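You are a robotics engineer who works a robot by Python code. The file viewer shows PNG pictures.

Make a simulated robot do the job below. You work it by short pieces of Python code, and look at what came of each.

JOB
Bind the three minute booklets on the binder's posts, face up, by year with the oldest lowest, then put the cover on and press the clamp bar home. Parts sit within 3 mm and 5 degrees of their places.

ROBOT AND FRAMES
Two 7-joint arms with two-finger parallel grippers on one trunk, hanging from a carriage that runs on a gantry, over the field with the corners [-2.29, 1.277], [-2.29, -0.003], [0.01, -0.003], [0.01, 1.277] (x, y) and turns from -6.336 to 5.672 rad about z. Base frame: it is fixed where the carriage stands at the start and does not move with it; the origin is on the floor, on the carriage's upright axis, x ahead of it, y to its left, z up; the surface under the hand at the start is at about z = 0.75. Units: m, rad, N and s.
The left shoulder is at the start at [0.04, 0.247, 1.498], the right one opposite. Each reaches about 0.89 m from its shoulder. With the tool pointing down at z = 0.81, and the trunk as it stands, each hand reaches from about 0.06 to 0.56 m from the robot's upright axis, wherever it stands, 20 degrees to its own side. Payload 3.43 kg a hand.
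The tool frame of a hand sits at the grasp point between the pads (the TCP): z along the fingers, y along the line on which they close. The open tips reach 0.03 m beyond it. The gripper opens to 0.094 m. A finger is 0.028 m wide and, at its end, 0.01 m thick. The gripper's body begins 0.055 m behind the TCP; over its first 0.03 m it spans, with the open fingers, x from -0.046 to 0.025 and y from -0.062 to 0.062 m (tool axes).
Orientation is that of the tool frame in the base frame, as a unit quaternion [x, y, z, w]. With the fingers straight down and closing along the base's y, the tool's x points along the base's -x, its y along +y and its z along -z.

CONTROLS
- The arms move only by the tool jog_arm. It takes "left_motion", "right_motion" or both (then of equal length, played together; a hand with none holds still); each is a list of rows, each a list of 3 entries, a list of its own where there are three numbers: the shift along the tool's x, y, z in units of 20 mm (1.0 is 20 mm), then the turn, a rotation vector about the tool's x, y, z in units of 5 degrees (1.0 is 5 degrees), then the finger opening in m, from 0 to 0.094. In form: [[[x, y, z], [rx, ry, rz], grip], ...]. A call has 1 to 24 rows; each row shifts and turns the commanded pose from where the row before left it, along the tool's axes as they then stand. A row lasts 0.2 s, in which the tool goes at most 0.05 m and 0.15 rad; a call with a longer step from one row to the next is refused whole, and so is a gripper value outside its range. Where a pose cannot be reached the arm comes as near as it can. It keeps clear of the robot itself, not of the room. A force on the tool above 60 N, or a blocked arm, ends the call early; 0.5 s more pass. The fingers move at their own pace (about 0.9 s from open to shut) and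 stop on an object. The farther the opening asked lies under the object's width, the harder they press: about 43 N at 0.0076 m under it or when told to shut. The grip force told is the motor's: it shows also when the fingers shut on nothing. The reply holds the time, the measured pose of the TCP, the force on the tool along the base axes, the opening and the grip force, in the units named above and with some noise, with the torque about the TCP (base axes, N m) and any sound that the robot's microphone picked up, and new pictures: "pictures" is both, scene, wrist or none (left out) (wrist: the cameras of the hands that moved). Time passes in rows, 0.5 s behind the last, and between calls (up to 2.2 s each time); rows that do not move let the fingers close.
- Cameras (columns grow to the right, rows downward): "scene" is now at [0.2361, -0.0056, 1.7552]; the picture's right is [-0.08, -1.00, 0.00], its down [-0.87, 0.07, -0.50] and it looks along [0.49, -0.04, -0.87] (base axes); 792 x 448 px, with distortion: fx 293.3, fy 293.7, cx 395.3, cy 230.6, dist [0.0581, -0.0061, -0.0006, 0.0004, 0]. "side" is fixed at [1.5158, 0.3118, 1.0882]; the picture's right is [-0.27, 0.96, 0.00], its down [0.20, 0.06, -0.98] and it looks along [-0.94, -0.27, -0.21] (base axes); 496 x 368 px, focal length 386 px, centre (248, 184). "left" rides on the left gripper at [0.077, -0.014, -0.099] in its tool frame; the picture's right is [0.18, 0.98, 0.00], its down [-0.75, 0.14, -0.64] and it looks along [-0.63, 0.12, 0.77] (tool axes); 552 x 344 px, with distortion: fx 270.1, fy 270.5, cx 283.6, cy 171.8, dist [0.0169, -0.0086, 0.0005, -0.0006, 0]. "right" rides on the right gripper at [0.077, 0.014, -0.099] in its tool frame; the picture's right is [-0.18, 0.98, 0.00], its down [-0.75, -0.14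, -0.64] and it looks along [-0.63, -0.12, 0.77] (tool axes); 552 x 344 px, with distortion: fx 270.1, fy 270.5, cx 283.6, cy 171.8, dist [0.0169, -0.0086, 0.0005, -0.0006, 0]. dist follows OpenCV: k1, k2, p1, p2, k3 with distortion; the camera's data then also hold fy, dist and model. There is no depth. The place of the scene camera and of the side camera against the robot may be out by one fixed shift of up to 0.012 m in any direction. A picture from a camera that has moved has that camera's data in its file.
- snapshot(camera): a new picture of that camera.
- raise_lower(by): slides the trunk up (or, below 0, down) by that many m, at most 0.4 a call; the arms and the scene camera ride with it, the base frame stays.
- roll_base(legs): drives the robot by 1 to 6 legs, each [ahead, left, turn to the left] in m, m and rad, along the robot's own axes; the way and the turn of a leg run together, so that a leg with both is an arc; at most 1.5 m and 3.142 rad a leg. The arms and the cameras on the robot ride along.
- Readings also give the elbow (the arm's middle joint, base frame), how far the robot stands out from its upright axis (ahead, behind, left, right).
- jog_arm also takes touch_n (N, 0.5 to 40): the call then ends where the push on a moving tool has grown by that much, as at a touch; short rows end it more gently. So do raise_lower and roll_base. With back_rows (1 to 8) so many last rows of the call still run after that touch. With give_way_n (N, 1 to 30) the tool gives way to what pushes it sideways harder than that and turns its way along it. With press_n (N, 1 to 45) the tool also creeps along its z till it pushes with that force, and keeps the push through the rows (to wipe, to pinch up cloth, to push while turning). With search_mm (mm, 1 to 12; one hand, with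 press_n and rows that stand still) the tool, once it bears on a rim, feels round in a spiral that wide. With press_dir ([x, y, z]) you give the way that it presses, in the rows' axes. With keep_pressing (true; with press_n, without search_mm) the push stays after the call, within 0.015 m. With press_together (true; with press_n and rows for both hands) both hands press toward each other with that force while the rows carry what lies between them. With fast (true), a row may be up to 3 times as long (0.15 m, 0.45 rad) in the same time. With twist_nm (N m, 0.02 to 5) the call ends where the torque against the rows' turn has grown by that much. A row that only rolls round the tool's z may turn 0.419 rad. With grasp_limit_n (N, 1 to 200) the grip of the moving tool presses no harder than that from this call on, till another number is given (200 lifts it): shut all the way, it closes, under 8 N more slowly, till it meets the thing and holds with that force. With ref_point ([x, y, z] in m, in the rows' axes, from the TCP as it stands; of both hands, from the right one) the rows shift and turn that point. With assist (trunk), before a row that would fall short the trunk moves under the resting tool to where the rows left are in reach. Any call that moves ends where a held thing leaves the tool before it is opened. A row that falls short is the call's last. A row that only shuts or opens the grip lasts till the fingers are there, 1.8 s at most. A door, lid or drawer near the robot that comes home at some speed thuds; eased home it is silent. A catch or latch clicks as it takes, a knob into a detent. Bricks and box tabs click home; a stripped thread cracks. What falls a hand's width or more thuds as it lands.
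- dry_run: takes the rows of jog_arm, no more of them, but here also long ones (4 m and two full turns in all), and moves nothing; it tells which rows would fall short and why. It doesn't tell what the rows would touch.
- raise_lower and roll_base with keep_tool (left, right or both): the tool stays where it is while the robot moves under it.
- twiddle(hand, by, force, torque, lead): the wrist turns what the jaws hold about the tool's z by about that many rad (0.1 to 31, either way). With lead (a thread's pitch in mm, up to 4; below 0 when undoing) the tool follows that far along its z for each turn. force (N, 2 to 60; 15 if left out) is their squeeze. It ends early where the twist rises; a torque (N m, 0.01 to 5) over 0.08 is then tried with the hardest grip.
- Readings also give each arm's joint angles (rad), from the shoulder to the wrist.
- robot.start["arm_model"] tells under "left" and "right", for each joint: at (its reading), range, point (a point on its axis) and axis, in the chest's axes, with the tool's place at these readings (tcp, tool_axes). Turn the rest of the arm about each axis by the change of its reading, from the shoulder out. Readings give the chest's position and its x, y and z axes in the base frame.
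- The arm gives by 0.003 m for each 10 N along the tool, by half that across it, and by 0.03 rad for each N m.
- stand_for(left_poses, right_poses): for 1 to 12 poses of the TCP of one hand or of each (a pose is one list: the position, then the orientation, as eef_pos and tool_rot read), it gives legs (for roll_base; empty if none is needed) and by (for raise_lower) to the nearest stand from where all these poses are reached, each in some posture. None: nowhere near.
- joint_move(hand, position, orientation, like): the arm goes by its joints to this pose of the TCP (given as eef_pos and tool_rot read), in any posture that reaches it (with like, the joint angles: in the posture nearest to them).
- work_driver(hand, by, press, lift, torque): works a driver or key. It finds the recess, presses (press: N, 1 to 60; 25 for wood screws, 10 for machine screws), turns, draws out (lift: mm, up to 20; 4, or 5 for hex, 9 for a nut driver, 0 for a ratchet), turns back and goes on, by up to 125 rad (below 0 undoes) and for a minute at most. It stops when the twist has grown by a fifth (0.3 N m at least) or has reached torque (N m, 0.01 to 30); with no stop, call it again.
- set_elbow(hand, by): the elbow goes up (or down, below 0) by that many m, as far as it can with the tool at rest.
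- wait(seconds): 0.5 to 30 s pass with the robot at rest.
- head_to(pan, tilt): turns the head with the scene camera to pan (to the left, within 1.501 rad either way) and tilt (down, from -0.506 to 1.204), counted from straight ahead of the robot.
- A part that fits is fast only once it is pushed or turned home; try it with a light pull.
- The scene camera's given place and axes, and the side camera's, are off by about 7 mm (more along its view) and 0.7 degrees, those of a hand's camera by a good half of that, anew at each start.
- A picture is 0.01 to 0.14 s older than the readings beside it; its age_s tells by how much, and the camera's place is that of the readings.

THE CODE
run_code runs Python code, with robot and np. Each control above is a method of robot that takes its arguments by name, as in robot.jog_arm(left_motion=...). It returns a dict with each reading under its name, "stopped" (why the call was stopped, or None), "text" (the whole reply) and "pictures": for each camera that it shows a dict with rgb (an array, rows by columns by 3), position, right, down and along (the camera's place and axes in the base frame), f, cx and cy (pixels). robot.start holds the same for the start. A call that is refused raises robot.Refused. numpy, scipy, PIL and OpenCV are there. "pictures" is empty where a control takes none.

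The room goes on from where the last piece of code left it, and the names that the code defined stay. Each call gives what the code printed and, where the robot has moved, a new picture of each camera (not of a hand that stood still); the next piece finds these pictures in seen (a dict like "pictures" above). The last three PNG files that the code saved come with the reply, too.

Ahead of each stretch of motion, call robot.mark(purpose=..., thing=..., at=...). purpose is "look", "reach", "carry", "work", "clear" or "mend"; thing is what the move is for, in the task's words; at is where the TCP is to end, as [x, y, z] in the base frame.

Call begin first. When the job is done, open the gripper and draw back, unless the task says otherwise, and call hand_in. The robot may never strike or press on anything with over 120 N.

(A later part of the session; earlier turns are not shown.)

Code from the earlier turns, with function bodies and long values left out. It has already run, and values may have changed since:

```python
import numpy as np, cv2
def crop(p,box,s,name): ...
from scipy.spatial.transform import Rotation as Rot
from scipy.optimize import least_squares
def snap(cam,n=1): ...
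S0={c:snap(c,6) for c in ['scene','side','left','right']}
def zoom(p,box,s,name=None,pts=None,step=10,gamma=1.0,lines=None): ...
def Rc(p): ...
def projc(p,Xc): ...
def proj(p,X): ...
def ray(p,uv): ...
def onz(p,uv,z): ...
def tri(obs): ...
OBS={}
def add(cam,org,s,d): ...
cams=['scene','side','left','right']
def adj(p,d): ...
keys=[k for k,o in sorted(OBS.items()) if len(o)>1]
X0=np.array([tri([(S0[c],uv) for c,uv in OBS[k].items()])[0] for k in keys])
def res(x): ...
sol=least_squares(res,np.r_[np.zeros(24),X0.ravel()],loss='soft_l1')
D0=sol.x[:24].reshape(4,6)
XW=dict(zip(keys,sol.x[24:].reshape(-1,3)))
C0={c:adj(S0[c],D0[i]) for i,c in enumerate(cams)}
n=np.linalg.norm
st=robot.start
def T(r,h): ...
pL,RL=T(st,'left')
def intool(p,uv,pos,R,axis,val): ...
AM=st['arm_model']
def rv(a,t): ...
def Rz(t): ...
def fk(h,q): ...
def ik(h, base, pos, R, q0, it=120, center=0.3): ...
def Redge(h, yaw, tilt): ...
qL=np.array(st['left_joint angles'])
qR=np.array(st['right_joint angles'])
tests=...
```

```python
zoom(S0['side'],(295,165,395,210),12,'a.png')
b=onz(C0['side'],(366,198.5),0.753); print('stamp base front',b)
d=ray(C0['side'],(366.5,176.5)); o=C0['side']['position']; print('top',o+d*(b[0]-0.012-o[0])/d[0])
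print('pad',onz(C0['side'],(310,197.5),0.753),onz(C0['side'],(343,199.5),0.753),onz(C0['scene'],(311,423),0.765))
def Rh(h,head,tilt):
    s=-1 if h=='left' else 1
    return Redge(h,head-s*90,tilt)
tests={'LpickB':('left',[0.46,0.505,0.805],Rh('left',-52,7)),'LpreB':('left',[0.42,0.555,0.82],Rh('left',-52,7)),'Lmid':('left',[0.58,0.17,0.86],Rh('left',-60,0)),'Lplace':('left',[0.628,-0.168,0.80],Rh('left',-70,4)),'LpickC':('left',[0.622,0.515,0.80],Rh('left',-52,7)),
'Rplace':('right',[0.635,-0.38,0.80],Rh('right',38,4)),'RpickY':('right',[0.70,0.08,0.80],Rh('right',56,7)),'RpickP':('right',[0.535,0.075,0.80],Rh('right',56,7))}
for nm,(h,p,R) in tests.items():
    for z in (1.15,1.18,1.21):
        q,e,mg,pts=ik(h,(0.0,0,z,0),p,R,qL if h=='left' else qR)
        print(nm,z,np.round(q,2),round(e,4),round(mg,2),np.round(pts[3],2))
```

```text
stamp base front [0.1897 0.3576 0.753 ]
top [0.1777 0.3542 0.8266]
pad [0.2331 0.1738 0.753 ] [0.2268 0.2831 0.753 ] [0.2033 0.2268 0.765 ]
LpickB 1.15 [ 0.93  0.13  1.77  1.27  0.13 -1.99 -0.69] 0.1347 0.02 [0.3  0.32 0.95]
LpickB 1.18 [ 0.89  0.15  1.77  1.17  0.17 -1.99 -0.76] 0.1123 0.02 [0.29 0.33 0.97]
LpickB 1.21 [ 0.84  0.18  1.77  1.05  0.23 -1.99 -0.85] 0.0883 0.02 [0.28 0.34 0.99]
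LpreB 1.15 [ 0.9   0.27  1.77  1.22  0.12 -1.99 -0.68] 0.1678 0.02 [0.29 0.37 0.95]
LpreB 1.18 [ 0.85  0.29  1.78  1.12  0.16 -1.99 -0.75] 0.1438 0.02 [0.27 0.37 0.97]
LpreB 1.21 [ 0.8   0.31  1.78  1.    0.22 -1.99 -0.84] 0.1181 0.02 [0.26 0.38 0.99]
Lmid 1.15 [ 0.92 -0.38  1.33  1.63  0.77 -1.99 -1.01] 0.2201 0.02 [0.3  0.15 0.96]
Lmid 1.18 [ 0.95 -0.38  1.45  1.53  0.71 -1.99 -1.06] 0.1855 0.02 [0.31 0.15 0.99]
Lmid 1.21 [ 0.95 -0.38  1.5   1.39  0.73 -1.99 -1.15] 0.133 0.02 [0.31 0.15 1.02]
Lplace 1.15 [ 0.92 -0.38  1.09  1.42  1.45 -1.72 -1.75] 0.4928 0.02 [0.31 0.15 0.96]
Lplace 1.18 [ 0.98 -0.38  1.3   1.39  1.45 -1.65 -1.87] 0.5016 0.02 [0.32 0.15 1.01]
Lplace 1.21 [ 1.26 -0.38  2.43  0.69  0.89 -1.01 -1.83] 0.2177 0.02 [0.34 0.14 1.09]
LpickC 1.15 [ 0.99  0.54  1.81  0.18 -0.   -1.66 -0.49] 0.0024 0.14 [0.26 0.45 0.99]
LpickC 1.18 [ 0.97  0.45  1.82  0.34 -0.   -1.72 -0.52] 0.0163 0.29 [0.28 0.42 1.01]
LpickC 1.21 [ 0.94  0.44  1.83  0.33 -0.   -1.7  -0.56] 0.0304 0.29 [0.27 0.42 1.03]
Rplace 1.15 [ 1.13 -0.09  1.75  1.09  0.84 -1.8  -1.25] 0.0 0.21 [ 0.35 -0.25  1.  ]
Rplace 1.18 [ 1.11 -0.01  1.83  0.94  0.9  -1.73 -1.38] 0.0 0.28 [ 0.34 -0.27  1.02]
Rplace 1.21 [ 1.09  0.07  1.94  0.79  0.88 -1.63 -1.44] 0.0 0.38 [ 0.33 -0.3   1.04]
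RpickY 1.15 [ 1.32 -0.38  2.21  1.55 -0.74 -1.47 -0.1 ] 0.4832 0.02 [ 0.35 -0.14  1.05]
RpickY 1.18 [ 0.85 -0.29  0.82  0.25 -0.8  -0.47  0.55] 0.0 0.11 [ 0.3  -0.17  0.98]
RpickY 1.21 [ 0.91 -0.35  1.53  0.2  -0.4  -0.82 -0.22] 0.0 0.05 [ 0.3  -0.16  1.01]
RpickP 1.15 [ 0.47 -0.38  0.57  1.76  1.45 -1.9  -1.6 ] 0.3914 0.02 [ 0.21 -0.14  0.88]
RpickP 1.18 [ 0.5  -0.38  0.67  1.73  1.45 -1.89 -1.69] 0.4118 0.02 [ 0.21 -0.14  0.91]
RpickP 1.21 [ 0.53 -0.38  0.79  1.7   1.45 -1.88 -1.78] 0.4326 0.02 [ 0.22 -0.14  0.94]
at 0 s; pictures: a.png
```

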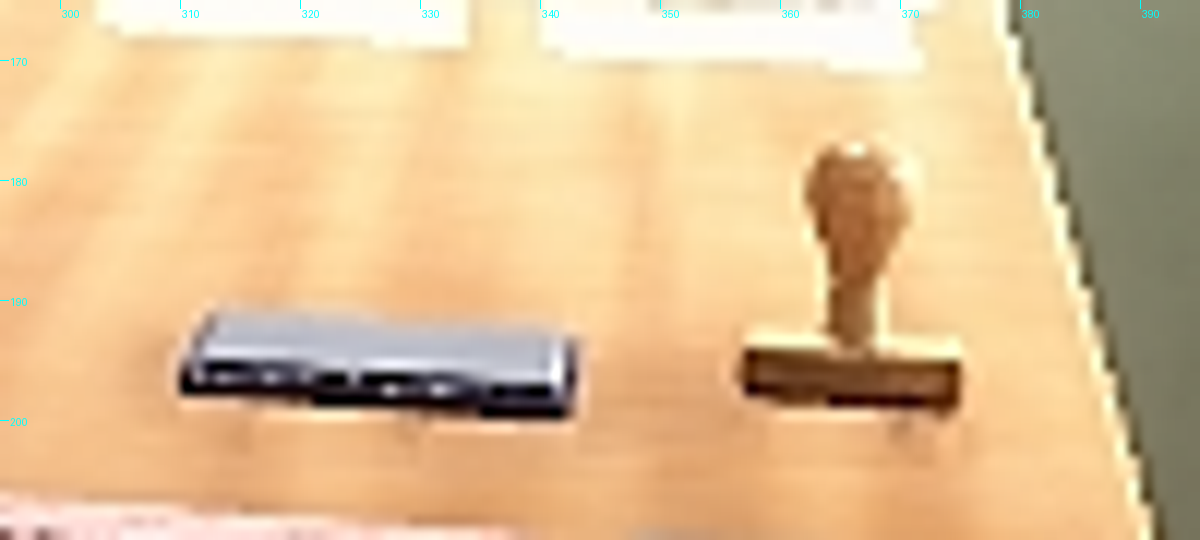

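```python
import time
def ik2(h,base,pos,R,q0,w=0.004,stay=0.0):
    B=Rz(base[3]); p=B.T@(np.array(pos)-np.array(base[:3])); Rt=B.T@R
    lo,hi=np.array(AM[h]['range']).T; mid=(lo+hi)/2; hr=(hi-lo)/2; q0=np.array(q0,float)
    c={}
    def f(q):
        t,Rq,pts,ax=fk(h,q); s=(q-mid)/hr
        c['J']=np.vstack([np.cross(ax,t-pts).T,0.3*ax.T,np.diag(w*5*s**4/hr),stay*np.eye(7)])
        return np.r_[t-p,0.3*Rot.from_matrix(Rq@Rt.T).as_rotvec(),w*s**5,stay*(q-q0)]
    s=least_squares(f,np.clip(q0,lo+.011,hi-.011),jac=lambda q:(f(q),c['J'])[1],bounds=(lo+.01,hi-.01),max_nfev=40,xtol=1e-5,ftol=1e-5)
    q=s.x; t,Rq,pts,ax=fk(h,q)
    return q,np.linalg.norm(s.fun[:6]),np.minimum(q-lo,hi-q).min(),pts@B.T+np.array(base[:3])
seeds=[[0.3,0.2,0,1.2,1.0,0,-1.5],[0.9,0.2,1.5,1.0,0.5,-1.5,-1.0],[0.6,0.2,0.8,1.0,1.0,-0.8,-1.3]]
def best(h,base,p,R):
    out=[ik2(h,base,p,R,s) for s in seeds]
    return min(out,key=lambda o:(o[1]>0.001)*(10+100*o[1])-o[2])
t0=time.time()
for nm,(h,p,R) in tests.items():
    for hd in ((0,-15,-30,-45) if h=='left' else (-15,0,15,30)):
        for y in ((0,0.3,0.55) if nm in('LpickB','LpickC') else (0,)):
            q,e,mg,pts=best(h,(0.0,y,1.2,np.radians(hd)),p,R)
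            print(nm,hd,y,np.round(q,2),round(e,4),round(mg,2),np.round(pts[3],2))
print(time.time()-t0)
```

```text
LpickB 0 0 [ 0.52  1.06 -1.55  0.74  1.26  1.07 -2.8 ] 0.0001 0.2 [0.14 0.53 1.03]
LpickB 0 0.3 [ 1.08  0.71 -2.56  1.17  1.34  0.31 -2.99] 0.0805 0.01 [0.26 0.75 1.05]
LpickB 0 0.55 [ 1.18 -0.39  2.56  1.03  1.46 -1.17 -2.6 ] 0.0834 0.01 [0.33 0.68 1.05]
LpickB -15 0 [-0.33  1.17 -0.7   0.87  1.28  1.11 -2.86] 0.0001 0.14 [0.16 0.53 1.05]
LpickB -15 0.3 [ 1.24 -0.39  2.4   1.88 -0.16 -2.   -0.86] 0.0706 0.01 [0.36 0.34 1.07]
LpickB -15 0.55 [ 1.3  -0.39  2.56  1.41  1.46 -1.39 -2.58] 0.0854 0.01 [0.36 0.59 1.09]
LpickB -30 0 [-0.82  0.88  0.02  0.8   1.31  1.36 -2.79] 0.0002 0.16 [0.17 0.49 1.03]
LpickB -30 0.3 [ 1.21 -0.21  2.44  1.99  0.   -2.   -0.99] 0.1096 0.01 [0.4  0.3  1.06]
LpickB -30 0.55 [ 1.28 -0.39  2.56  1.8   0.25 -2.   -1.33] 0.072 0.01 [0.36 0.5  1.08]
LpickB -45 0 [-0.86  0.55  0.6   0.61  1.17  1.8  -2.78] 0.0001 0.21 [0.2  0.42 1.  ]
LpickB -45 0.3 [-0.92  1.02 -0.5   1.3   1.46  0.74 -2.99] 0.1118 0.01 [0.31 0.74 1.06]
LpickB -45 0.55 [ 1.35 -0.39  2.56  2.1   0.57 -2.   -1.52] 0.0428 0.01 [0.34 0.4  1.11]
LpreB 0 0 [ 0.28  1.06 -1.09  0.65  1.24  1.36 -2.74] 0.0001 0.22 [0.11 0.53 1.02]
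LpreB -15 0 [-0.48  1.04 -0.26  0.75  1.26  1.44 -2.76] 0.0001 0.21 [0.12 0.52 1.03]
LpreB -30 0 [-0.78  0.75  0.38  0.67  1.19  1.75 -2.75] 0.0001 0.25 [0.15 0.47 1.01]
LpreB -45 0 [-0.89  0.54  0.75  0.49  0.88  1.97 -2.99] 0.0004 0.01 [0.2  0.43 1.01]
Lmid 0 0 [ 0.97 -0.39  1.45  1.1   1.04 -2.   -1.43] 0.0347 0.01 [0.31 0.15 1.02]
Lmid -15 0 [ 1.23  0.92 -2.56  1.27  1.34  0.3  -2.99] 0.0342 0.01 [0.36 0.43 1.1 ]
Lmid -30 0 [ 1.12  1.23 -2.56  1.37  1.46  0.31 -2.99] 0.0472 0.01 [0.41 0.41 1.12]
Lmid -45 0 [-0.76  1.38 -0.64  1.42  1.46  0.49 -2.99] 0.0568 0.01 [0.41 0.41 1.12]
Lplace 0 0 [ 1.04 -0.39  2.18  0.18  0.56 -0.89 -1.37] 0.0001 0.01 [0.31 0.14 1.02]
Lplace -15 0 [ 1.28 -0.34  2.42  0.79  1.   -1.12 -1.91] 0.0002 0.06 [0.37 0.06 1.08]
Lplace -30 0 [ 1.25 -0.3   2.16  1.11  1.22 -1.5  -1.97] 0.0001 0.1 [ 0.39 -0.03  1.08]
Lplace -45 0 [ 1.16 -0.3   2.03  1.45  0.9  -1.83 -1.53] 0.0001 0.1 [ 0.36 -0.12  1.05]
LpickC 0 0 [ 0.92  0.52  1.85  0.18  0.   -1.61 -0.55] 0.0231 0.15 [0.26 0.44 1.02]
LpickC 0 0.3 [ 1.04 -0.26  1.63  0.97  1.17 -1.75 -1.64] 0.0002 0.14 [0.33 0.49 1.03]
LpickC 0 0.55 [ 1.25  0.18 -2.51  1.06  0.88 -0.19 -2.99] 0.0002 0.01 [0.35 0.84 1.07]
LpickC -15 0 [ 0.73  0.74  2.1   0.24  0.02 -1.75 -0.6 ] 0.0009 0.2 [0.3  0.43 1.02]
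LpickC -15 0.3 [ 1.11 -0.23  2.03  1.43  0.12 -1.93 -0.81] 0.0001 0.08 [0.37 0.4  1.04]
LpickC -15 0.55 [ 1.37 -0.35  2.4   1.27  1.23 -1.37 -2.15] 0.0001 0.06 [0.38 0.6  1.11]
LpickC -30 0 [ 0.44  0.92  2.34  0.32  0.4  -1.9  -0.96] 0.0002 0.11 [0.35 0.41 1.02]
LpickC -30 0.3 [ 1.    1.16 -2.56  1.23  1.43  0.08 -2.99] 0.0188 0.01 [0.41 0.7  1.1 ]
LpickC -30 0.55 [ 1.24 -0.38  2.13  1.56  1.04 -1.75 -1.73] 0.0002 0.02 [0.37 0.5  1.08]
LpickC -45 0 [-0.49  0.86  0.33  0.18  0.83  1.74 -2.99] 0.0246 0.01 [0.34 0.38 1.  ]
LpickC -45 0.3 [-0.2   1.37 -1.35  1.26  1.46  0.22 -2.99] 0.0277 0.01 [0.42 0.69 1.1 ]
LpickC -45 0.55 [ 1.24 -0.2   2.28  1.77  0.65 -1.91 -1.38] 0.0001 0.1 [0.39 0.44 1.07]
Rplace -15 0 [ 1.11 -0.03  1.97  0.45  0.53 -1.35 -1.13] 0.0 0.37 [ 0.26 -0.34  1.04]
Rplace 0 0 [ 1.1   0.09  1.92  0.77  1.02 -1.63 -1.56] 0.0 0.38 [ 0.33 -0.31  1.04]
Rplace 15 0 [ 1.05  0.13  2.02  1.2   0.46 -1.91 -1.03] 0.0001 0.1 [ 0.39 -0.22  1.02]
Rplace 30 0 [-0.16  1.28 -1.12  1.07  1.28  0.33 -2.96] 0.0001 0.04 [ 0.31 -0.47  1.07]
RpickY -15 0 [ 0.96 -0.37 -1.46  0.19 -0.    0.63  2.49] 0.0391 0.03 [ 0.26 -0.17  1.03]
RpickY 0 0 [ 1.13 -0.33  2.35  0.32  0.52 -0.83 -1.39] 0.0003 0.07 [ 0.33 -0.16  1.04]
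RpickY 15 0 [ 1.34 -0.29  2.42  0.93  0.74 -1.16 -1.64] 0.0001 0.11 [ 0.39 -0.07  1.1 ]
RpickY 30 0 [ 1.34 -0.17  2.31  1.21  0.94 -1.41 -1.75] 0.0001 0.24 [ 0.42 -0.    1.1 ]
RpickP -15 0 [ 1.23 -0.13 -2.56  1.04  0.83 -0.13 -2.99] 0.0102 0.01 [ 0.29 -0.27  1.06]
RpickP 0 0 [ 1.28  0.13 -2.56  1.22  0.89 -0.24 -2.99] 0.0393 0.01 [ 0.36 -0.27  1.08]
RpickP 15 0 [ 1.38 -0.39  2.56  1.37  1.46 -1.32 -2.54] 0.0216 0.01 [ 0.37 -0.04  1.11]
RpickP 30 0 [ 1.26 -0.39  2.31  1.51  1.46 -1.67 -2.33] 0.0514 0.01 [0.36 0.05 1.08]
1.2932422161102295
at 0 s; pictures: none, as the robot has not moved
```

```python
seeds=[[0.3,0.2,0,1.2,-0.8,0,1.5],[0.6,0.2,0.6,1.0,-1.0,-0.3,0.8]]
for nm,(h,p,R) in tests.items():
    for hd in ((0,-15,-30) if h=='left' else (-15,0,15,30)):
        for y in ((0,0.2,0.4) if nm in('LpickB','LpickC','LpreB') else (0,)):
            q,e,mg,pts=best(h,(0.0,y,1.2,np.radians(hd)),p,R)
            print(nm,hd,y,np.round(q,2),round(e,4),round(mg,2),np.round(pts[3],2),np.round(pts[4],2))
```

```text
LpickB 0 0 [ 0.14  1.06 -0.37  0.96 -0.82  1.14  1.84] 0.0 0.64 [0.09 0.54 1.03] [0.31 0.66 0.9 ]
LpickB 0 0.2 [-0.2   0.7   0.05  1.58 -0.81  0.52  1.91] 0.0 0.66 [0.02 0.67 0.94] [0.3  0.7  0.87]
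LpickB 0 0.4 [-0.17  0.36 -0.15  1.78 -0.7   0.1   1.81] 0.0 0.73 [0.02 0.76 0.88] [0.3  0.71 0.85]
LpickB -15 0 [-0.56  1.    0.36  1.04 -0.93  1.17  1.72] 0.0 0.53 [0.11 0.53 1.04] [0.32 0.66 0.9 ]
LpickB -15 0.2 [-0.55  0.53  0.53  1.68 -0.93  0.55  1.83] 0.0 0.54 [0.03 0.64 0.94] [0.3  0.7  0.88]
LpickB -15 0.4 [-0.45  0.27  0.2   1.92 -0.73  0.14  1.78] 0.0 0.59 [0.02 0.75 0.89] [0.3  0.71 0.85]
LpickB -30 0 [-0.91  0.86  0.67  0.92 -1.1   1.33  1.5 ] 0.0001 0.24 [0.16 0.5  1.05] [0.34 0.66 0.91]
LpickB -30 0.2 [-0.75  0.3   0.89  1.69 -1.06  0.62  1.74] 0.0 0.4 [0.04 0.6  0.96] [0.3  0.69 0.88]
LpickB -30 0.4 [-0.65  0.07  0.54  2.01 -0.81  0.22  1.74] 0.0 0.47 [0.02 0.72 0.92] [0.3  0.71 0.85]
LpreB 0 0 [ 0.09  1.16 -0.41  0.91 -0.81  1.3   1.83] 0.0 0.65 [0.08 0.55 1.06] [0.28 0.7  0.92]
LpreB 0 0.2 [-0.36  0.77  0.2   1.62 -0.84  0.63  1.92] 0.0 0.63 [-0.01  0.69  0.97] [0.26 0.74 0.89]
LpreB 0 0.4 [-0.32  0.43 -0.    1.91 -0.76  0.17  1.85] 0.0 0.61 [-0.03  0.79  0.9 ] [0.25 0.76 0.87]
LpreB -15 0 [-0.66  1.09  0.33  0.91 -1.    1.38  1.62] 0.0 0.47 [0.12 0.54 1.07] [0.3  0.71 0.92]
LpreB -15 0.2 [-0.68  0.54  0.67  1.68 -1.01  0.66  1.8 ] 0.0 0.45 [-0.    0.65  0.97] [0.26 0.74 0.9 ]
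LpreB -15 0.4 [-0.58  0.22  0.4   2.01 -0.88  0.21  1.78] 0.0 0.5 [-0.03  0.75  0.91] [0.26 0.76 0.87]
LpreB -30 0 [-1.    0.98  0.45  0.74 -1.1   1.67  1.39] 0.0001 0.15 [0.19 0.51 1.08] [0.33 0.7  0.92]
LpreB -30 0.2 [-0.87  0.31  0.98  1.65 -1.14  0.75  1.69] 0.0 0.28 [0.02 0.62 0.98] [0.27 0.74 0.9 ]
LpreB -30 0.4 [-0.75 -0.    0.71  2.06 -0.96  0.32  1.73] 0.0 0.4 [-0.02  0.72  0.94] [0.26 0.76 0.88]
Lmid 0 0 [ 0.3   0.52 -0.28  1.36 -0.83  0.46  1.93] 0.0 0.64 [0.16 0.41 0.92] [0.44 0.39 0.89]
Lmid -15 0 [-0.09  0.58  0.16  1.58 -0.83  0.45  1.95] 0.0 0.64 [0.16 0.41 0.92] [0.44 0.39 0.89]
Lmid -30 0 [-0.43  0.46  0.6   1.71 -0.89  0.5   1.94] 0.0 0.58 [0.16 0.39 0.92] [0.44 0.39 0.89]
Lplace 0 0 [ 0.86 -0.1  -1.17  0.5  -0.25  0.64  2.15] 0.0001 0.3 [0.3  0.18 0.99] [0.52 0.06 0.86]
Lplace -15 0 [ 0.53  0.18 -0.55  0.97 -0.55  0.32  1.81] 0.0 0.58 [0.3  0.22 0.92] [0.53 0.08 0.84]
Lplace -30 0 [ 0.23  0.28 -0.12  1.27 -0.65  0.19  1.75] 0.0 0.68 [0.29 0.22 0.89] [0.53 0.08 0.83]
LpickC 0 0 [ 0.86  0.7  -1.25  0.18 -0.01  1.43  2.59] 0.0231 0.15 [0.26 0.44 1.02] [0.43 0.61 0.88]
LpickC 0 0.2 [ 0.51  0.66 -0.45  0.9  -0.82  0.68  1.86] 0.0 0.64 [0.2  0.64 0.97] [0.46 0.7  0.88]
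LpickC 0 0.4 [ 0.35  0.32 -0.28  1.19 -0.75  0.22  1.78] 0.0 0.72 [0.18 0.74 0.91] [0.46 0.72 0.85]
LpickC -15 0 [ 0.52  0.95 -0.87  0.25 -0.07  1.52  2.5 ] 0.0012 0.22 [0.29 0.45 1.02] [0.46 0.62 0.87]
LpickC -15 0.2 [-0.01  0.77  0.11  1.17 -0.82  0.64  1.89] 0.0 0.64 [0.19 0.65 0.96] [0.46 0.7  0.87]
LpickC -15 0.4 [ 0.03  0.39  0.1   1.44 -0.77  0.18  1.81] 0.0 0.7 [0.18 0.74 0.89] [0.46 0.72 0.85]
LpickC -30 0 [-0.2   1.08 -0.12  0.4  -0.28  1.53  2.29] 0.0001 0.37 [0.3  0.45 1.03] [0.47 0.63 0.88]
LpickC -30 0.2 [-0.44  0.68  0.62  1.27 -0.89  0.68  1.85] 0.0 0.58 [0.2  0.63 0.96] [0.46 0.7  0.88]
LpickC -30 0.4 [-0.26  0.35  0.47  1.61 -0.79  0.22  1.83] 0.0 0.67 [0.18 0.73 0.89] [0.46 0.72 0.85]
Rplace -15 0 [ 0.86  0.38 -0.9   0.47 -0.5   0.86  2.05] 0.0 0.44 [ 0.2  -0.41  1.  ] [ 0.43 -0.5   0.87]
Rplace 0 0 [ 0.4   0.61 -0.15  0.88 -0.8   0.57  1.8 ] 0.0 0.66 [ 0.18 -0.44  0.95] [ 0.43 -0.53  0.86]
Rplace 15 0 [-0.06  0.66  0.35  1.13 -0.81  0.56  1.84] 0.0 0.65 [ 0.17 -0.43  0.94] [ 0.43 -0.53  0.86]
Rplace 30 0 [-0.41  0.57  0.8   1.21 -0.88  0.61  1.82] 0.0 0.59 [ 0.18 -0.41  0.94] [ 0.43 -0.53  0.86]
RpickY -15 0 [ 0.96 -0.37 -1.46  0.19 -0.    0.63  2.49] 0.0391 0.03 [ 0.26 -0.17  1.03] [ 0.49 -0.11  0.88]
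RpickY 0 0 [ 0.85 -0.02 -0.96  0.49 -0.28  0.5   2.08] 0.0001 0.38 [ 0.31 -0.21  0.99] [ 0.54 -0.12  0.86]
RpickY 15 0 [ 0.49  0.21 -0.33  0.99 -0.53  0.18  1.78] 0.0 0.61 [ 0.29 -0.24  0.92] [ 0.55 -0.14  0.85]
RpickY 30 0 [ 0.19  0.28  0.1   1.28 -0.62  0.08  1.74] 0.0 0.68 [ 0.29 -0.23  0.89] [ 0.55 -0.14  0.84]
RpickP -15 0 [ 0.51  0.07 -1.03  1.18 -0.31  0.17  1.97] 0.0 0.47 [ 0.15 -0.29  0.91] [ 0.38 -0.14  0.84]
RpickP 0 0 [ 0.26  0.21 -0.66  1.43 -0.37  0.05  1.85] 0.0 0.61 [ 0.15 -0.3   0.88] [ 0.39 -0.14  0.84]
RpickP 15 0 [-0.01  0.27 -0.33  1.64 -0.39 -0.    1.8 ] 0.0 0.67 [ 0.15 -0.3   0.87] [ 0.39 -0.15  0.83]
RpickP 30 0 [-0.28  0.29 -0.05  1.82 -0.35  0.02  1.81] 0.0 0.69 [ 0.16 -0.31  0.88] [ 0.39 -0.15  0.83]
at 0 s; pictures: none, as the robot has not moved
```

```python
def Fr(o,yaw): return np.array(o,float),Rz(np.radians(yaw))   # frame at hole midpoint: x along holes (far), y to free edge
FB=Fr([0.534,0.3175,0],1.9);FY=Fr([0.707,0.092,0],1.6);FP=Fr([0.54,0.088,0],1.8);FC=Fr([0.701,0.322,0],1.4);FK=Fr([0.642,-0.373,0],-16.6)
def pose(F,h,g,dev,z,tilt):
    s=-1 if h=='left' else 1
    return F[0]+F[1]@np.array([g[0],g[1],z]), F[1]@Rh(h,s*(90-dev),tilt)
for g,dev in (((0,0.195),0),((-0.02,0.195),15),((-0.045,0.195),25)):
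    print('LEFT',g,dev)
    for nm,F,bs in (('B',FB,[(0,0),(0.1,0),(0.25,0),(0.25,-30)]),('C',FC,[(0.2,0),(0.35,0),(0.3,-30)]),('K',FK,[(0,-10),(0,-20),(0,-30),(0,-45),(0,-60)])):
        for y,hd in bs:
            q,e,mg,pts=best('left',(0.0,y,1.18,np.radians(hd)),*pose(F,'left',g,dev,0.795,4))
            print(' ',nm,y,hd,np.round(q,2),round(e,4),round(mg,2),np.round(pts[3],2),np.round(pts[4],2))
for g,dev in (((0,-0.012),0),((0,-0.012),20),((0,-0.012),35)):
    print('RIGHT',g,dev)
    for nm,F,bs in (('Y',FY,[(0,0),(0,15),(0,30)]),('K',FK,[(0,0),(0,15),(0,30)])):
        for y,hd in bs:
            q,e,mg,pts=best('right',(0.0,y,1.18,np.radians(hd)),*pose(F,'right',g,dev,0.795,4))
            print(' ',nm,y,hd,np.round(q,2),round(e,4),round(mg,2),np.round(pts[3],2),np.round(pts[4],2))
```

```text
LEFT (0, 0.195) 0
  B 0 0 [ 0.92  0.75 -1.62  0.19 -0.    1.98  2.46] 0.0501 0.02 [0.25 0.45 1.02] [0.43 0.63 0.88]
  B 0.1 0 [ 0.93  0.66 -1.63  0.26 -0.03  1.9   2.43] 0.0019 0.1 [0.27 0.53 1.01] [0.46 0.67 0.86]
  B 0.25 0 [ 0.93  0.77 -1.4   0.87 -0.8   1.34  1.83] 0.0 0.66 [0.26 0.71 1.03] [0.5  0.71 0.88]
  B 0.25 -30 [-0.51  1.11  0.1   1.27 -0.9   1.25  1.69] 0.0 0.57 [0.27 0.73 1.03] [0.51 0.72 0.88]
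  C 0.2 0 [ 1.06  0.43 -1.62  0.18 -0.    1.63  2.61] 0.0775 0.15 [0.32 0.56 1.02] [0.55 0.66 0.89]
  C 0.35 0 [ 1.06  0.24 -1.62  0.18 -0.    1.49  2.62] 0.0468 0.15 [0.33 0.65 1.01] [0.58 0.69 0.87]
  C 0.3 -30 [ 0.66  1.   -1.12  0.55 -0.44  1.56  2.13] 0.0001 0.45 [0.41 0.66 1.02] [0.65 0.7  0.87]
  K 0 -10 [ 1.09 -0.06 -1.68  0.18 -0.    1.25  2.66] 0.0846 0.15 [0.37 0.13 1.02] [0.6  0.05 0.89]
  K 0 -20 [ 1.07  0.1  -1.6   0.18 -0.    1.31  2.63] 0.0522 0.15 [0.4  0.12 1.01] [0.64 0.04 0.88]
  K 0 -30 [ 1.02  0.27 -1.51  0.19 -0.01  1.38  2.6 ] 0.0214 0.15 [0.44 0.1  1.01] [0.67 0.03 0.86]
  K 0 -45 [ 0.87  0.69 -1.12  0.51 -0.63  1.25  2.03] 0.0 0.48 [0.5  0.13 1.01] [0.73 0.02 0.88]
  K 0 -60 [ 0.29  0.98 -0.39  0.83 -0.83  1.1   1.86] 0.0 0.64 [0.51 0.15 1.  ] [0.74 0.03 0.88]
LEFT (-0.02, 0.195) 15
  B 0 0 [ 0.82  0.78 -1.4   0.2  -0.01  1.87  2.49] 0.0086 0.14 [0.23 0.46 1.  ] [0.4  0.64 0.86]
  B 0.1 0 [ 0.78  0.96 -1.26  0.79 -0.71  1.44  1.88] 0.0 0.56 [0.2  0.61 1.03] [0.43 0.69 0.88]
  B 0.25 0 [ 0.41  0.86 -0.66  1.24 -0.82  0.91  1.89] 0.0 0.64 [0.16 0.74 0.97] [0.42 0.73 0.87]
  B 0.25 -30 [-0.68  0.74  0.55  1.48 -0.99  0.91  1.73] 0.0 0.47 [0.17 0.72 0.98] [0.43 0.73 0.87]
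  C 0.2 0 [ 0.99  0.45 -1.47  0.19 -0.    1.5   2.6 ] 0.0278 0.15 [0.31 0.56 1.01] [0.53 0.67 0.87]
  C 0.35 0 [ 1.    0.33 -1.4   0.35 -0.24  1.26  2.37] 0.0002 0.31 [0.32 0.68 1.01] [0.57 0.7  0.86]
  C 0.3 -30 [ 0.06  0.98 -0.13  0.96 -0.83  1.04  1.87] 0.0 0.64 [0.33 0.71 0.99] [0.59 0.73 0.88]
  K 0 -10 [ 1.04 -0.07 -1.55  0.18 -0.01  1.1   2.61] 0.0342 0.15 [0.36 0.13 1.01] [0.59 0.05 0.87]
  K 0 -20 [ 1.01  0.11 -1.44  0.22 -0.04  1.14  2.54] 0.0024 0.19 [0.4  0.12 1.  ] [0.62 0.04 0.85]
  K 0 -30 [ 0.83  0.43 -0.82  0.59 -0.76  0.83  1.87] 0.0 0.55 [0.43 0.17 0.98] [0.67 0.06 0.87]
  K 0 -45 [ 0.36  0.68 -0.24  1.01 -0.82  0.64  1.87] 0.0 0.64 [0.44 0.21 0.94] [0.67 0.07 0.86]
  K 0 -60 [-0.13  0.73  0.29  1.23 -0.83  0.63  1.89] 0.0 0.64 [0.43 0.21 0.93] [0.67 0.07 0.86]
LEFT (-0.045, 0.195) 25
  B 0 0 [ 0.66  1.04 -1.15  0.66 -0.52  1.54  2.04] 0.0 0.47 [0.17 0.52 1.03] [0.37 0.66 0.88]
  B 0.1 0 [ 0.29  1.02 -0.56  1.08 -0.82  1.12  1.85] 0.0 0.64 [0.12 0.63 1.  ] [0.37 0.7  0.88]
  B 0.25 0 [ 0.05  0.78 -0.24  1.47 -0.81  0.67  1.91] 0.0 0.65 [0.08 0.73 0.94] [0.36 0.72 0.86]
  B 0.25 -30 [-0.72  0.48  0.73  1.64 -1.03  0.73  1.75] 0.0 0.44 [0.09 0.68 0.94] [0.36 0.72 0.86]
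  C 0.2 0 [ 0.92  0.59 -1.2   0.46 -0.5   1.25  2.14] 0.0 0.42 [0.28 0.61 1.01] [0.52 0.69 0.87]
  C 0.35 0 [ 0.72  0.46 -0.69  0.78 -0.82  0.71  1.84] 0.0 0.65 [0.26 0.73 0.96] [0.53 0.73 0.86]
  C 0.3 -30 [-0.25  0.78  0.33  1.26 -0.84  0.73  1.9 ] 0.0 0.63 [0.26 0.72 0.95] [0.53 0.73 0.86]
  K 0 -10 [ 0.96  0.03 -1.24  0.4  -0.3   0.87  2.24] 0.0001 0.37 [0.36 0.17 0.99] [0.58 0.06 0.86]
  K 0 -20 [ 0.73  0.25 -0.61  0.72 -0.76  0.53  1.79] 0.0 0.65 [0.37 0.2  0.95] [0.61 0.08 0.85]
  K 0 -30 [ 0.48  0.4  -0.31  1.01 -0.79  0.4   1.8 ] 0.0 0.67 [0.37 0.21 0.91] [0.61 0.08 0.84]
  K 0 -45 [ 0.11  0.51  0.11  1.3  -0.8   0.35  1.84] 0.0 0.67 [0.36 0.22 0.89] [0.61 0.08 0.84]
  K 0 -60 [-0.24  0.48  0.52  1.47 -0.82  0.38  1.87] 0.0 0.64 [0.36 0.21 0.89] [0.61 0.08 0.84]
RIGHT (0, -0.012) 0
  Y 0 0 [ 1.07 -0.09 -1.64  0.18 -0.    1.18  2.65] 0.0663 0.15 [ 0.33 -0.18  1.02] [ 0.58 -0.14  0.88]
  Y 0 15 [ 1.03  0.16 -1.51  0.19 -0.01  1.27  2.6 ] 0.0183 0.15 [ 0.39 -0.17  1.01] [ 0.63 -0.13  0.86]
  Y 0 30 [ 0.86  0.58 -0.97  0.55 -0.73  1.06  1.93] 0.0 0.52 [ 0.44 -0.22  1.  ] [ 0.69 -0.14  0.87]
  K 0 0 [ 0.96  0.55 -1.46  0.18 -0.    1.61  2.58] 0.0254 0.15 [ 0.29 -0.4   1.01] [ 0.5  -0.53  0.86]
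  K 0 15 [ 0.73  0.91 -1.19  0.4  -0.25  1.61  2.32] 0.0002 0.37 [ 0.32 -0.43  1.02] [ 0.54 -0.54  0.87]
  K 0 30 [ 0.01  1.15 -0.45  0.63 -0.47  1.57  2.08] 0.0 0.43 [ 0.34 -0.44  1.03] [ 0.55 -0.55  0.88]
RIGHT (0, -0.012) 20
  Y 0 0 [ 1.01 -0.11 -1.45  0.19 -0.01  0.93  2.56] 0.0214 0.15 [ 0.32 -0.18  1.01] [ 0.56 -0.12  0.86]
  Y 0 15 [ 0.8   0.27 -0.65  0.59 -0.7   0.61  1.82] 0.0 0.56 [ 0.37 -0.23  0.97] [ 0.62 -0.15  0.86]
  Y 0 30 [ 0.39  0.47 -0.12  1.03 -0.8   0.39  1.79] 0.0 0.67 [ 0.36 -0.25  0.91] [ 0.62 -0.16  0.84]
  K 0 0 [ 0.8   0.7  -0.91  0.53 -0.68  1.11  1.98] 0.0 0.49 [ 0.25 -0.45  1.  ] [ 0.49 -0.54  0.87]
  K 0 15 [ 0.19  0.93 -0.16  0.85 -0.83  0.96  1.87] 0.0 0.64 [ 0.24 -0.47  0.98] [ 0.49 -0.56  0.87]
  K 0 30 [-0.41  0.89  0.49  0.98 -0.88  0.99  1.84] 0.0 0.59 [ 0.25 -0.46  0.98] [ 0.49 -0.56  0.87]
RIGHT (0, -0.012) 35
  Y 0 0 [ 0.89 -0.04 -1.    0.44 -0.23  0.58  2.14] 0.0001 0.36 [ 0.31 -0.21  0.98] [ 0.55 -0.12  0.85]
  Y 0 15 [ 0.51  0.21 -0.32  0.96 -0.54  0.24  1.77] 0.0 0.61 [ 0.3  -0.24  0.9 ] [ 0.56 -0.14  0.83]
  Y 0 30 [ 0.21  0.28  0.11  1.26 -0.64  0.12  1.74] 0.0 0.68 [ 0.29 -0.23  0.87] [ 0.56 -0.14  0.82]
  K 0 0 [ 0.41  0.62 -0.14  0.91 -0.81  0.56  1.82] 0.0 0.65 [ 0.18 -0.44  0.94] [ 0.43 -0.53  0.85]
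  K 0 15 [-0.06  0.68  0.37  1.15 -0.82  0.55  1.87] 0.0 0.64 [ 0.17 -0.44  0.92] [ 0.43 -0.53  0.85]
  K 0 30 [-0.42  0.58  0.82  1.24 -0.89  0.6   1.85] 0.0 0.58 [ 0.18 -0.42  0.92] [ 0.43 -0.53  0.85]
at 0 s; pictures: none, as the robot has not moved
```

```python
LOG=[];VIEWS={'s0':S0}; last=dict(st)
def show(r):
    last.update({k:v for k,v in r.items() if k!='pictures'}); LOG.append({k:v for k,v in r.items() if k!='pictures'})
    print('t',r.get('time_s'),'stopped:',r['stopped'])
    for h in ('left','right'):
        if h+'_eef_pos' in r:
            p,R=T(r,h); z=R[:,2]
            print(' ',h,p,'head %.1f tilt %.1f roll %.1f'%(np.degrees(np.arctan2(z[1],z[0])),-np.degrees(np.arcsin(z[2])),np.degrees(np.arcsin(R[2,0]))),'F',r[h+'_contact_force'],'M',r[h+'_ft_torque'],'w',r[h+'_width'],r[h+'_gripper_force'],'elb',np.round(r[h+'_elbow'],2),'q',np.round(r[h+'_joint angles'],2))
    print('  chest',r.get('chest position'),r.get('robot x, y, heading'),{k:v for k,v in r.items() if k not in st})
    return r
def base_to(x,y,hd,**kw):
    c=last['chest position']; h0=last['robot x, y, heading'][2]; th=np.radians(hd)-h0
    d=(Rz(-h0)@np.array([x-c[0],y-c[1],0]))[:2]
    if abs(th)>1e-3: d=np.linalg.solve(np.array([[np.sin(th),-(1-np.cos(th))],[1-np.cos(th),np.sin(th)]])/th,d)
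    return show(robot.roll_base(legs=[[float(d[0]),float(d[1]),float(th)]],**kw))
def view(name,cs=('scene','side','left','right'),n=3):
    VIEWS[name]={c:snap(c,n) for c in cs}; VIEWS[name]['rd']=dict(last); return VIEWS[name]
a=robot.snapshot(camera='left')['pictures']['left']['rgb'].astype(float);b=robot.snapshot(camera='left')['pictures']['left']['rgb'].astype(float);print('noise',np.std(a-b))
gB=(-0.045,0.198)
pg,Rg=pose(FB,'left',gB,25,0.787,0); print(pg)
robot.mark(purpose='reach',thing='the 1931 minute booklet',at=pg.tolist())
base_to(0.0,0.13,-20)
V=view('s1')
```

```text
noise 4.260277543641012
[0.4825 0.5139 0.787 ]
t 1.7 stopped: None
  left [0.4599 0.1704 1.0015] head 0.0 tilt 90.0 roll 0.0 F [-0.2, 0.4, -0.1] M [0.0, -0.02, 0.02] w 0.0944 0.1 elb [0.14 0.34 1.16] q [-0.02  0.02 -0.17  1.77  0.1  -1.75  0.07]
  right [ 0.4635 -0.2676  1.05  ] head -9.7 tilt 89.9 roll -0.1 F [0.1, 0.4, -0.2] M [0.01, 0.03, 0.0] w 0.0942 0.0 elb [ 0.12 -0.17  1.2 ] q [ 0.43 -0.02 -0.05  1.32  0.02 -1.76  0.04]
  chest [-0.0016, 0.1269, 1.4983] [-0.003, 0.128, -0.338] {}
at 2 s; pictures: scene, right, left, side
```

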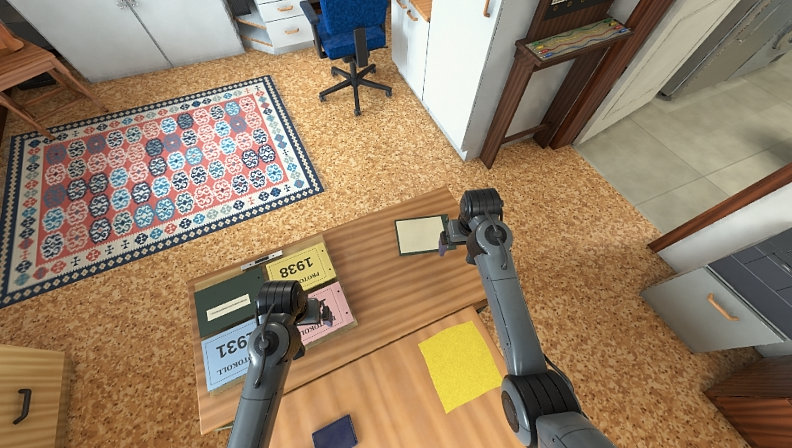

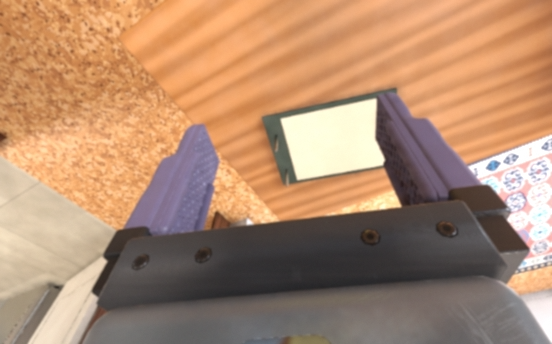

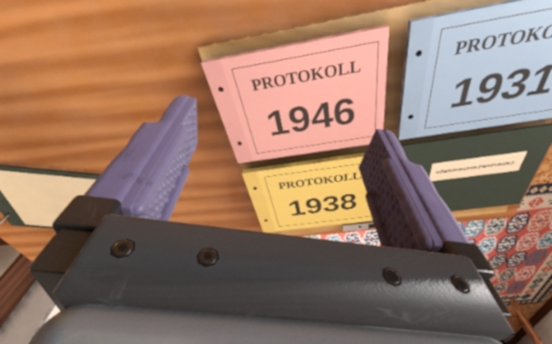

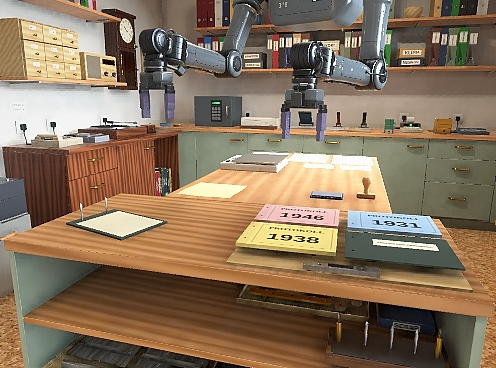

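```python
def curbase():
    c=last['chest position']; ax=np.array(last['chest axes']); return (c[0],c[1],c[2],np.arctan2(ax[0][1],ax[0][0]))
print(curbase(),last['chest axes'])
CMD={h:T(last,h) for h in ('left','right')}; GR={'left':0.094,'right':0.094}
def torows(h,path,grips):
    p,R=CMD[h]; rows=[]
    for (p2,R2),g in zip(path,grips):
        rows.append([(R.T@(p2-p)/0.02).tolist(),(Rot.from_matrix(R.T@R2).as_rotvec()/np.radians(5)).tolist(),float(g)]); p,R=p2,R2
    return rows
def ease(n): 
    s=np.arange(1,n+1)/n; return 0.5*s+0.5*(3*s*s-2*s**3)
def jpath(h,pos,R,n,seed=None):
    b=curbase(); B=Rz(b[3]); q0=np.array(last[h+'_joint angles'])
    q1,e,mg,pts=best(h,b,pos,R) if seed is None else ik2(h,b,pos,R,seed)
    print(h,'goal q',np.round(q1,2),round(e,4),round(mg,2),np.round(pts[3],2))
    def f(q):
        t,Rq,_,_=fk(h,q); return B@t+np.array(b[:3]),B@Rq
    a=f(q0);z=f(q1); out=[]
    e0=Rot.from_matrix(CMD[h][1]@a[1].T).as_rotvec(); e1=Rot.from_matrix(R@z[1].T).as_rotvec()
    for s in ease(n):
        t,Rq=f(q0+s*(q1-q0))
        out.append((t+(1-s)*(CMD[h][0]-a[0])+s*(pos-z[0]),Rot.from_rotvec((1-s)*e0+s*e1).as_matrix()@Rq))
    return out
def chk(rows): print('max step',max(np.linalg.norm(r[0]) for r in rows)*0.02,max(np.linalg.norm(r[1]) for r in rows)*np.radians(5))
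CAMT={}
for h in ('left','right'):
    p,R=T(st,h); CAMT[h]=(R.T@(S0[h]['position']-p),R.T@Rc(S0[h])); p1,R1=T(last,h)
    print(CAMT[h][0],R1.T@(V[h]['position']-p1),Rot.from_matrix(CAMT[h][1].T@R1.T@Rc(V[h])).as_rotvec())
def camat(h,p,R):
    q=dict(S0[h]); q['position']=p+R@CAMT[h][0]; q['right'],q['down'],q['along']=(R@CAMT[h][1]).T; return q
posts=np.array([[0.605,-0.361,0.806],[0.681,-0.385,0.806],[0.605,-0.361,0.759],[0.681,-0.385,0.759]])
for hd,tl,cp in ((30,40,(0.51,-0.37,1.016)),(25,50,(0.56,-0.37,1.03)),(20,50,(0.57,-0.35,1.03))):
    Ro=Rh('right',hd,tl); po=np.array(cp)-Ro@CAMT['right'][0]
    q,e,mg,pts=best('right',(0,0,1.18,curbase()[3]),po,Ro)
    print(po,np.round(q,2),e,mg,pts[3],proj(camat('right',po,Ro),posts).round().tolist())
ppre=pg-0.06*Rg[:,2]+[0,0,0.003]
PL=jpath('left',ppre+[0,0,0.32],Rg,22); PR=jpath('right',po+[0,0.127,0.32],Ro,22)
print(np.array([p for p,R in PL])[::3]);print(np.array([p for p,R in PR])[::3])
rl=torows('left',PL,[0.028]*22); rr=torows('right',PR,[0.07]*22); chk(rl);chk(rr)
print(robot.dry_run(left_motion=rl,right_motion=rr)['text'])
```

```text
(-0.0016, 0.1269, 1.4983, np.float64(-0.3387323811005577)) [[0.9432, -0.3323, -0.0001], [0.3323, 0.9432, 0.0002], [0.0, -0.0002, 1.0]]
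[ 0.0779 -0.0128 -0.1001] [ 0.078  -0.015  -0.0986] [ 0.0022 -0.0034 -0.0024]
[ 0.0775  0.0136 -0.0996] [ 0.0778  0.0142 -0.1014] [ 0.0053 -0.0008 -0.0004]
[ 0.6073 -0.4033  0.9415] [ 1.01  0.55 -0.66  1.18 -1.11 -0.2   2.44] 2.9899737312454837e-05 0.35634731790540863 [ 0.1551 -0.4847  1.0428] [[147.0, 51.0], [229.0, 96.0], [120.0, 49.0], [201.0, 89.0]]
[ 0.6414 -0.4176  0.9449] [ 0.98 -0.06  0.45  0.91 -1.09 -1.35  1.61] 4.0661802033724125e-05 0.34452447606936676 [ 0.2386 -0.339   1.0156] [[116.0, 6.0], [222.0, 60.0], [102.0, 6.0], [199.0, 54.0]]
[ 0.6469 -0.4045  0.9449] [ 0.95 -0.02  0.28  0.96 -1.1  -1.25  1.82] 6.9164096995011e-05 0.36987233525202545 [ 0.2319 -0.3443  1.0074] [[102.0, 33.0], [214.0, 72.0], [90.0, 29.0], [191.0, 64.0]]
left goal q [-0.62  1.01  0.29  1.09 -0.96  1.35  1.62] 0.0 0.51 [0.14 0.65 1.34]
right goal q [ 0.95 -0.03  0.3   0.96 -1.07 -1.27  1.79] 0.0001 0.37 [ 0.23 -0.21  1.33]
[[0.4698 0.1831 0.9885]
 [0.5047 0.2357 0.9433]
 [0.5313 0.2989 0.9052]
 [0.5328 0.3613 0.8911]
 [0.5098 0.4209 0.9127]
 [0.4804 0.4783 0.9704]
 [0.4615 0.5297 1.0458]
 [0.4553 0.5674 1.11  ]]
[[ 0.4697 -0.2711  1.0537]
 [ 0.4956 -0.284   1.0706]
 [ 0.5287 -0.2964  1.0957]
 [ 0.564  -0.3038  1.128 ]
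 [ 0.5963 -0.3039  1.1653]
 [ 0.6217 -0.2972  1.204 ]
 [ 0.6383 -0.2869  1.2392]
 [ 0.6469 -0.2775  1.2649]]
max step 0.031505339433243885 0.1326173954105213
max step 0.01653879823959604 0.06796935722185769
every row is in reach
at 2 s; pictures: scene, side
```

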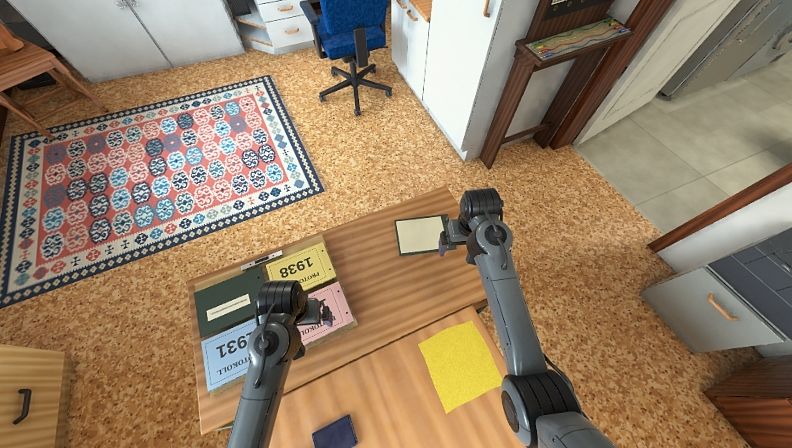

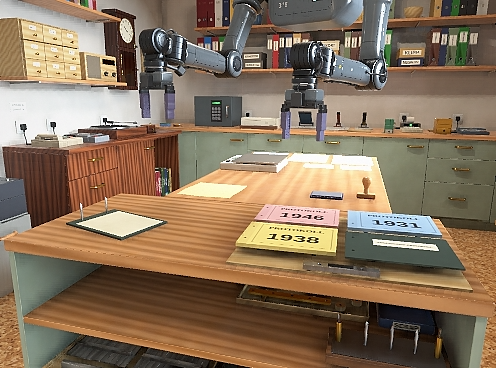

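```python
def jpath(h,pos,R,n,seed=None,lead=None):
    b=curbase(); B=Rz(b[3]); q0=np.array(last[h+'_joint angles'])
    q1,e,mg,pts=best(h,b,pos,R) if seed is None else ik2(h,b,pos,R,seed)
    print(h,'goal q',np.round(q1,2),round(e,4),round(mg,2),np.round(pts[3],2))
    def f(q):
        t,Rq,_,_=fk(h,q); return B@t+np.array(b[:3]),B@Rq
    a=f(q0);z=f(q1); out=[]
    e0=Rot.from_matrix(CMD[h][1]@a[1].T).as_rotvec(); e1=Rot.from_matrix(R@z[1].T).as_rotvec()
    for s in ease(n):
        ss=s if lead is None else s+np.array(lead)*s*(1-s)
        t,Rq=f(q0+ss*(q1-q0))
        out.append((t+(1-s)*(CMD[h][0]-a[0])+s*(pos-z[0]),Rot.from_rotvec((1-s)*e0+s*e1).as_matrix()@Rq))
    return out
def run(left=None,right=None,gl=None,gr=None,dry=False,**kw):
    a={}
    for h,path,g in (('left',left,gl),('right',right,gr)):
        if path is None: continue
        if g is None: g=GR[h]
        gs=[g]*len(path) if np.isscalar(g) else list(g)
        a[h+'_motion']=torows(h,path,gs)
    if dry:
        for v in a.values(): chk(v)
        t=robot.dry_run(**a)['text']; print(t); return 'every row' in t
    r=robot.jog_arm(**a,**kw); show(r)
    for h,path in (('left',left),('right',right)):
        if path is None: continue
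        GR[h]=a[h+'_motion'][-1][2]
        CMD[h]=path[-1] if r['stopped'] is None else T(r,h)
        p,R=T(r,h); print('  err',h,p-path[-1][0],Rot.from_matrix(R@path[-1][1].T).as_rotvec())
    return r
Ro=Rh('right',22,42); po=np.array((0.53,-0.35,1.02))-Ro@CAMT['right'][0]; print(po,proj(camat('right',po,Ro),posts).round().tolist())
PL=jpath('left',ppre+[0,0,0.32],Rg,24,lead=[-0.6,0.4,0,-0.7,0,0,0]); PR=jpath('right',po+[0,0.127,0.32],Ro,24,seed=seeds[0])
print(np.array([p for p,R in PL])[::3]);print(np.array([p for p,R in PR])[::3])
if run(PL,PR,0.028,0.06,dry=True):
    robot.mark(purpose='reach',thing='the 1931 minute booklet',at=pg.tolist())
    run(PL,PR,0.028,0.06); V=view('s2')
```

```text
[ 0.6193 -0.3975  0.9432] [[127.0, 56.0], [221.0, 89.0], [103.0, 52.0], [194.0, 82.0]]
left goal q [-0.62  1.01  0.29  1.09 -0.96  1.35  1.62] 0.0 0.51 [0.14 0.65 1.34]
right goal q [ 0.94  0.41 -0.43  1.18 -1.16 -0.5   2.44] 0.0 0.31 [ 0.17 -0.32  1.33]
[[0.4758 0.1837 0.9966]
 [0.5346 0.2348 0.9856]
 [0.589  0.2887 0.9853]
 [0.6137 0.3347 0.9906]
 [0.598  0.3777 0.9977]
 [0.554  0.4272 1.0145]
 [0.5055 0.4837 1.0473]
 [0.4699 0.5383 1.0873]]
[[ 0.4724 -0.2731  1.0549]
 [ 0.5087 -0.2923  1.0778]
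 [ 0.553  -0.308   1.1121]
 [ 0.5953 -0.3131  1.1529]
 [ 0.6259 -0.3068  1.1921]
 [ 0.6396 -0.2941  1.2234]
 [ 0.6378 -0.2817  1.2446]
 [ 0.627  -0.2735  1.2578]]
max step 0.02752862641269195 0.13063425480410953
max step 0.020139431580149605 0.0816534558071066
every row is in reach
t 8.2 stopped: None
  left [0.4549 0.5681 1.1106] head -62.8 tilt 0.4 roll 0.1 F [0.6, 0.2, -0.6] M [-0.02, 0.02, 0.0] w 0.0276 0.1 elb [0.17 0.64 1.33] q [-0.46  1.02  0.23  0.95 -1.33  1.33  1.3 ]
  right [ 0.6202 -0.2714  1.2641] head 21.8 tilt 42.3 roll -0.1 F [0.3, -0.5, -0.6] M [0.01, -0.01, -0.03] w 0.0602 0.0 elb [ 0.22 -0.17  1.29] q [ 0.84 -0.17  0.55  1.17 -1.16 -1.33  1.66]
  chest [-0.0015, 0.1271, 1.4986] [-0.003, 0.1284, -0.338] {"left joints allow a turn about the tool's z of": [6.283, -1.745], "right joints allow a turn about the tool's z of": [1.396, -6.283]}
  err left [-0.0004  0.0007  0.0006] [0.0048 0.0041 0.0047]
  err right [ 0.0009 -0.0009  0.0009] [-0.0028  0.004  -0.0018]
at 8 s; pictures: scene, right, left, side
```

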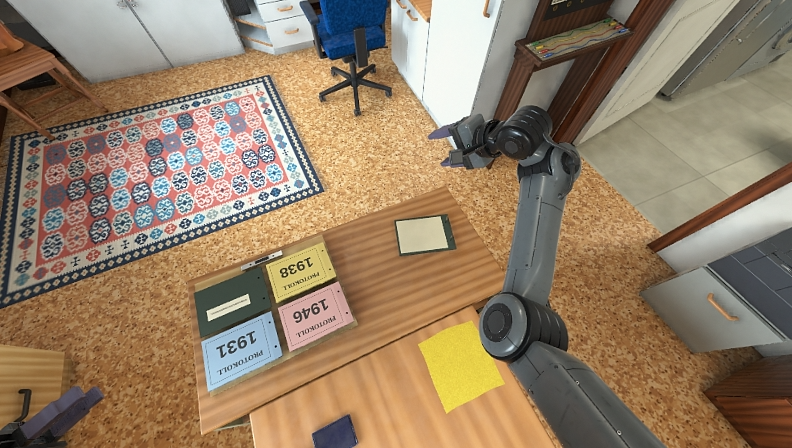

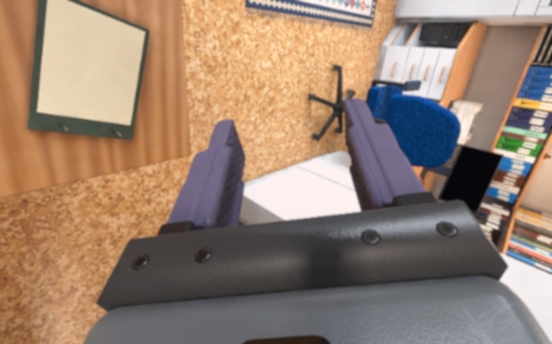

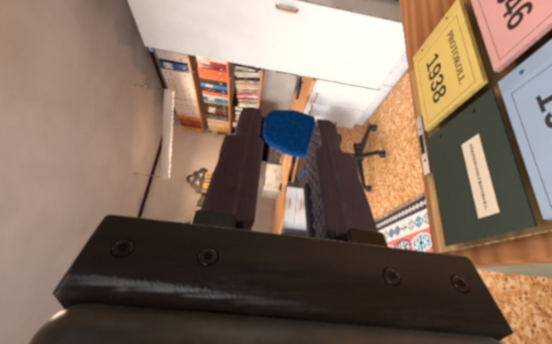

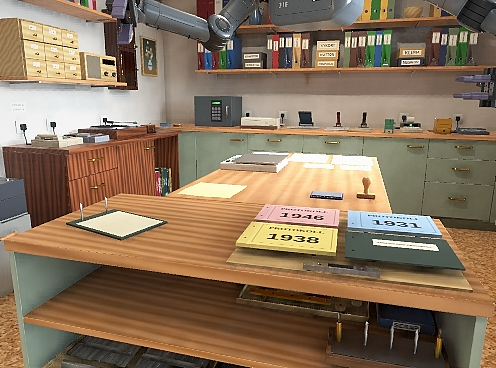

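```python
def lift(by,**kw):
    z0=last['chest position'][2]; r=show(robot.raise_lower(by=by,**kw)); dz=r['chest position'][2]-z0
    for h in CMD:
        if kw.get('keep_tool') not in (h,'both'): CMD[h]=(CMD[h][0]+[0,0,dz],CMD[h][1])
    return r
print(onz(C0['scene'],(138,258),0),onz(C0['scene'],(70,446),0))
lift(-0.312); V=view('s3',n=6)
zoom(V['left'],(200,0,460,220),6,'a.png'); zoom(V['right'],(0,0,276,240),5,'b.png'); zoom(V['side'],(376,170,496,270),10,'c.png')
```

```text
[1.1571 1.5363 0.    ] [0.2105 1.4946 0.    ]
t 12.7 stopped: None
  left [0.4544 0.5675 0.7992] head -62.8 tilt 0.3 roll -0.1 F [-1.1, -0.2, 0.7] M [-0.01, -0.03, 0.01] w 0.0276 0.0 elb [0.17 0.64 1.02] q [-0.47  1.02  0.23  0.95 -1.33  1.33  1.29]
  right [ 0.6186 -0.2701  0.9543] head 21.8 tilt 42.4 roll -0.1 F [-0.7, 0.7, -0.1] M [-0.01, -0.01, 0.03] w 0.0602 0.0 elb [ 0.22 -0.17  0.98] q [ 0.85 -0.17  0.55  1.17 -1.16 -1.33  1.66]
  chest [-0.0027, 0.1285, 1.1877] [-0.003, 0.1284, -0.338] {}
at 13 s; pictures: scene, right, left, side, a.png, b.png, c.png
```

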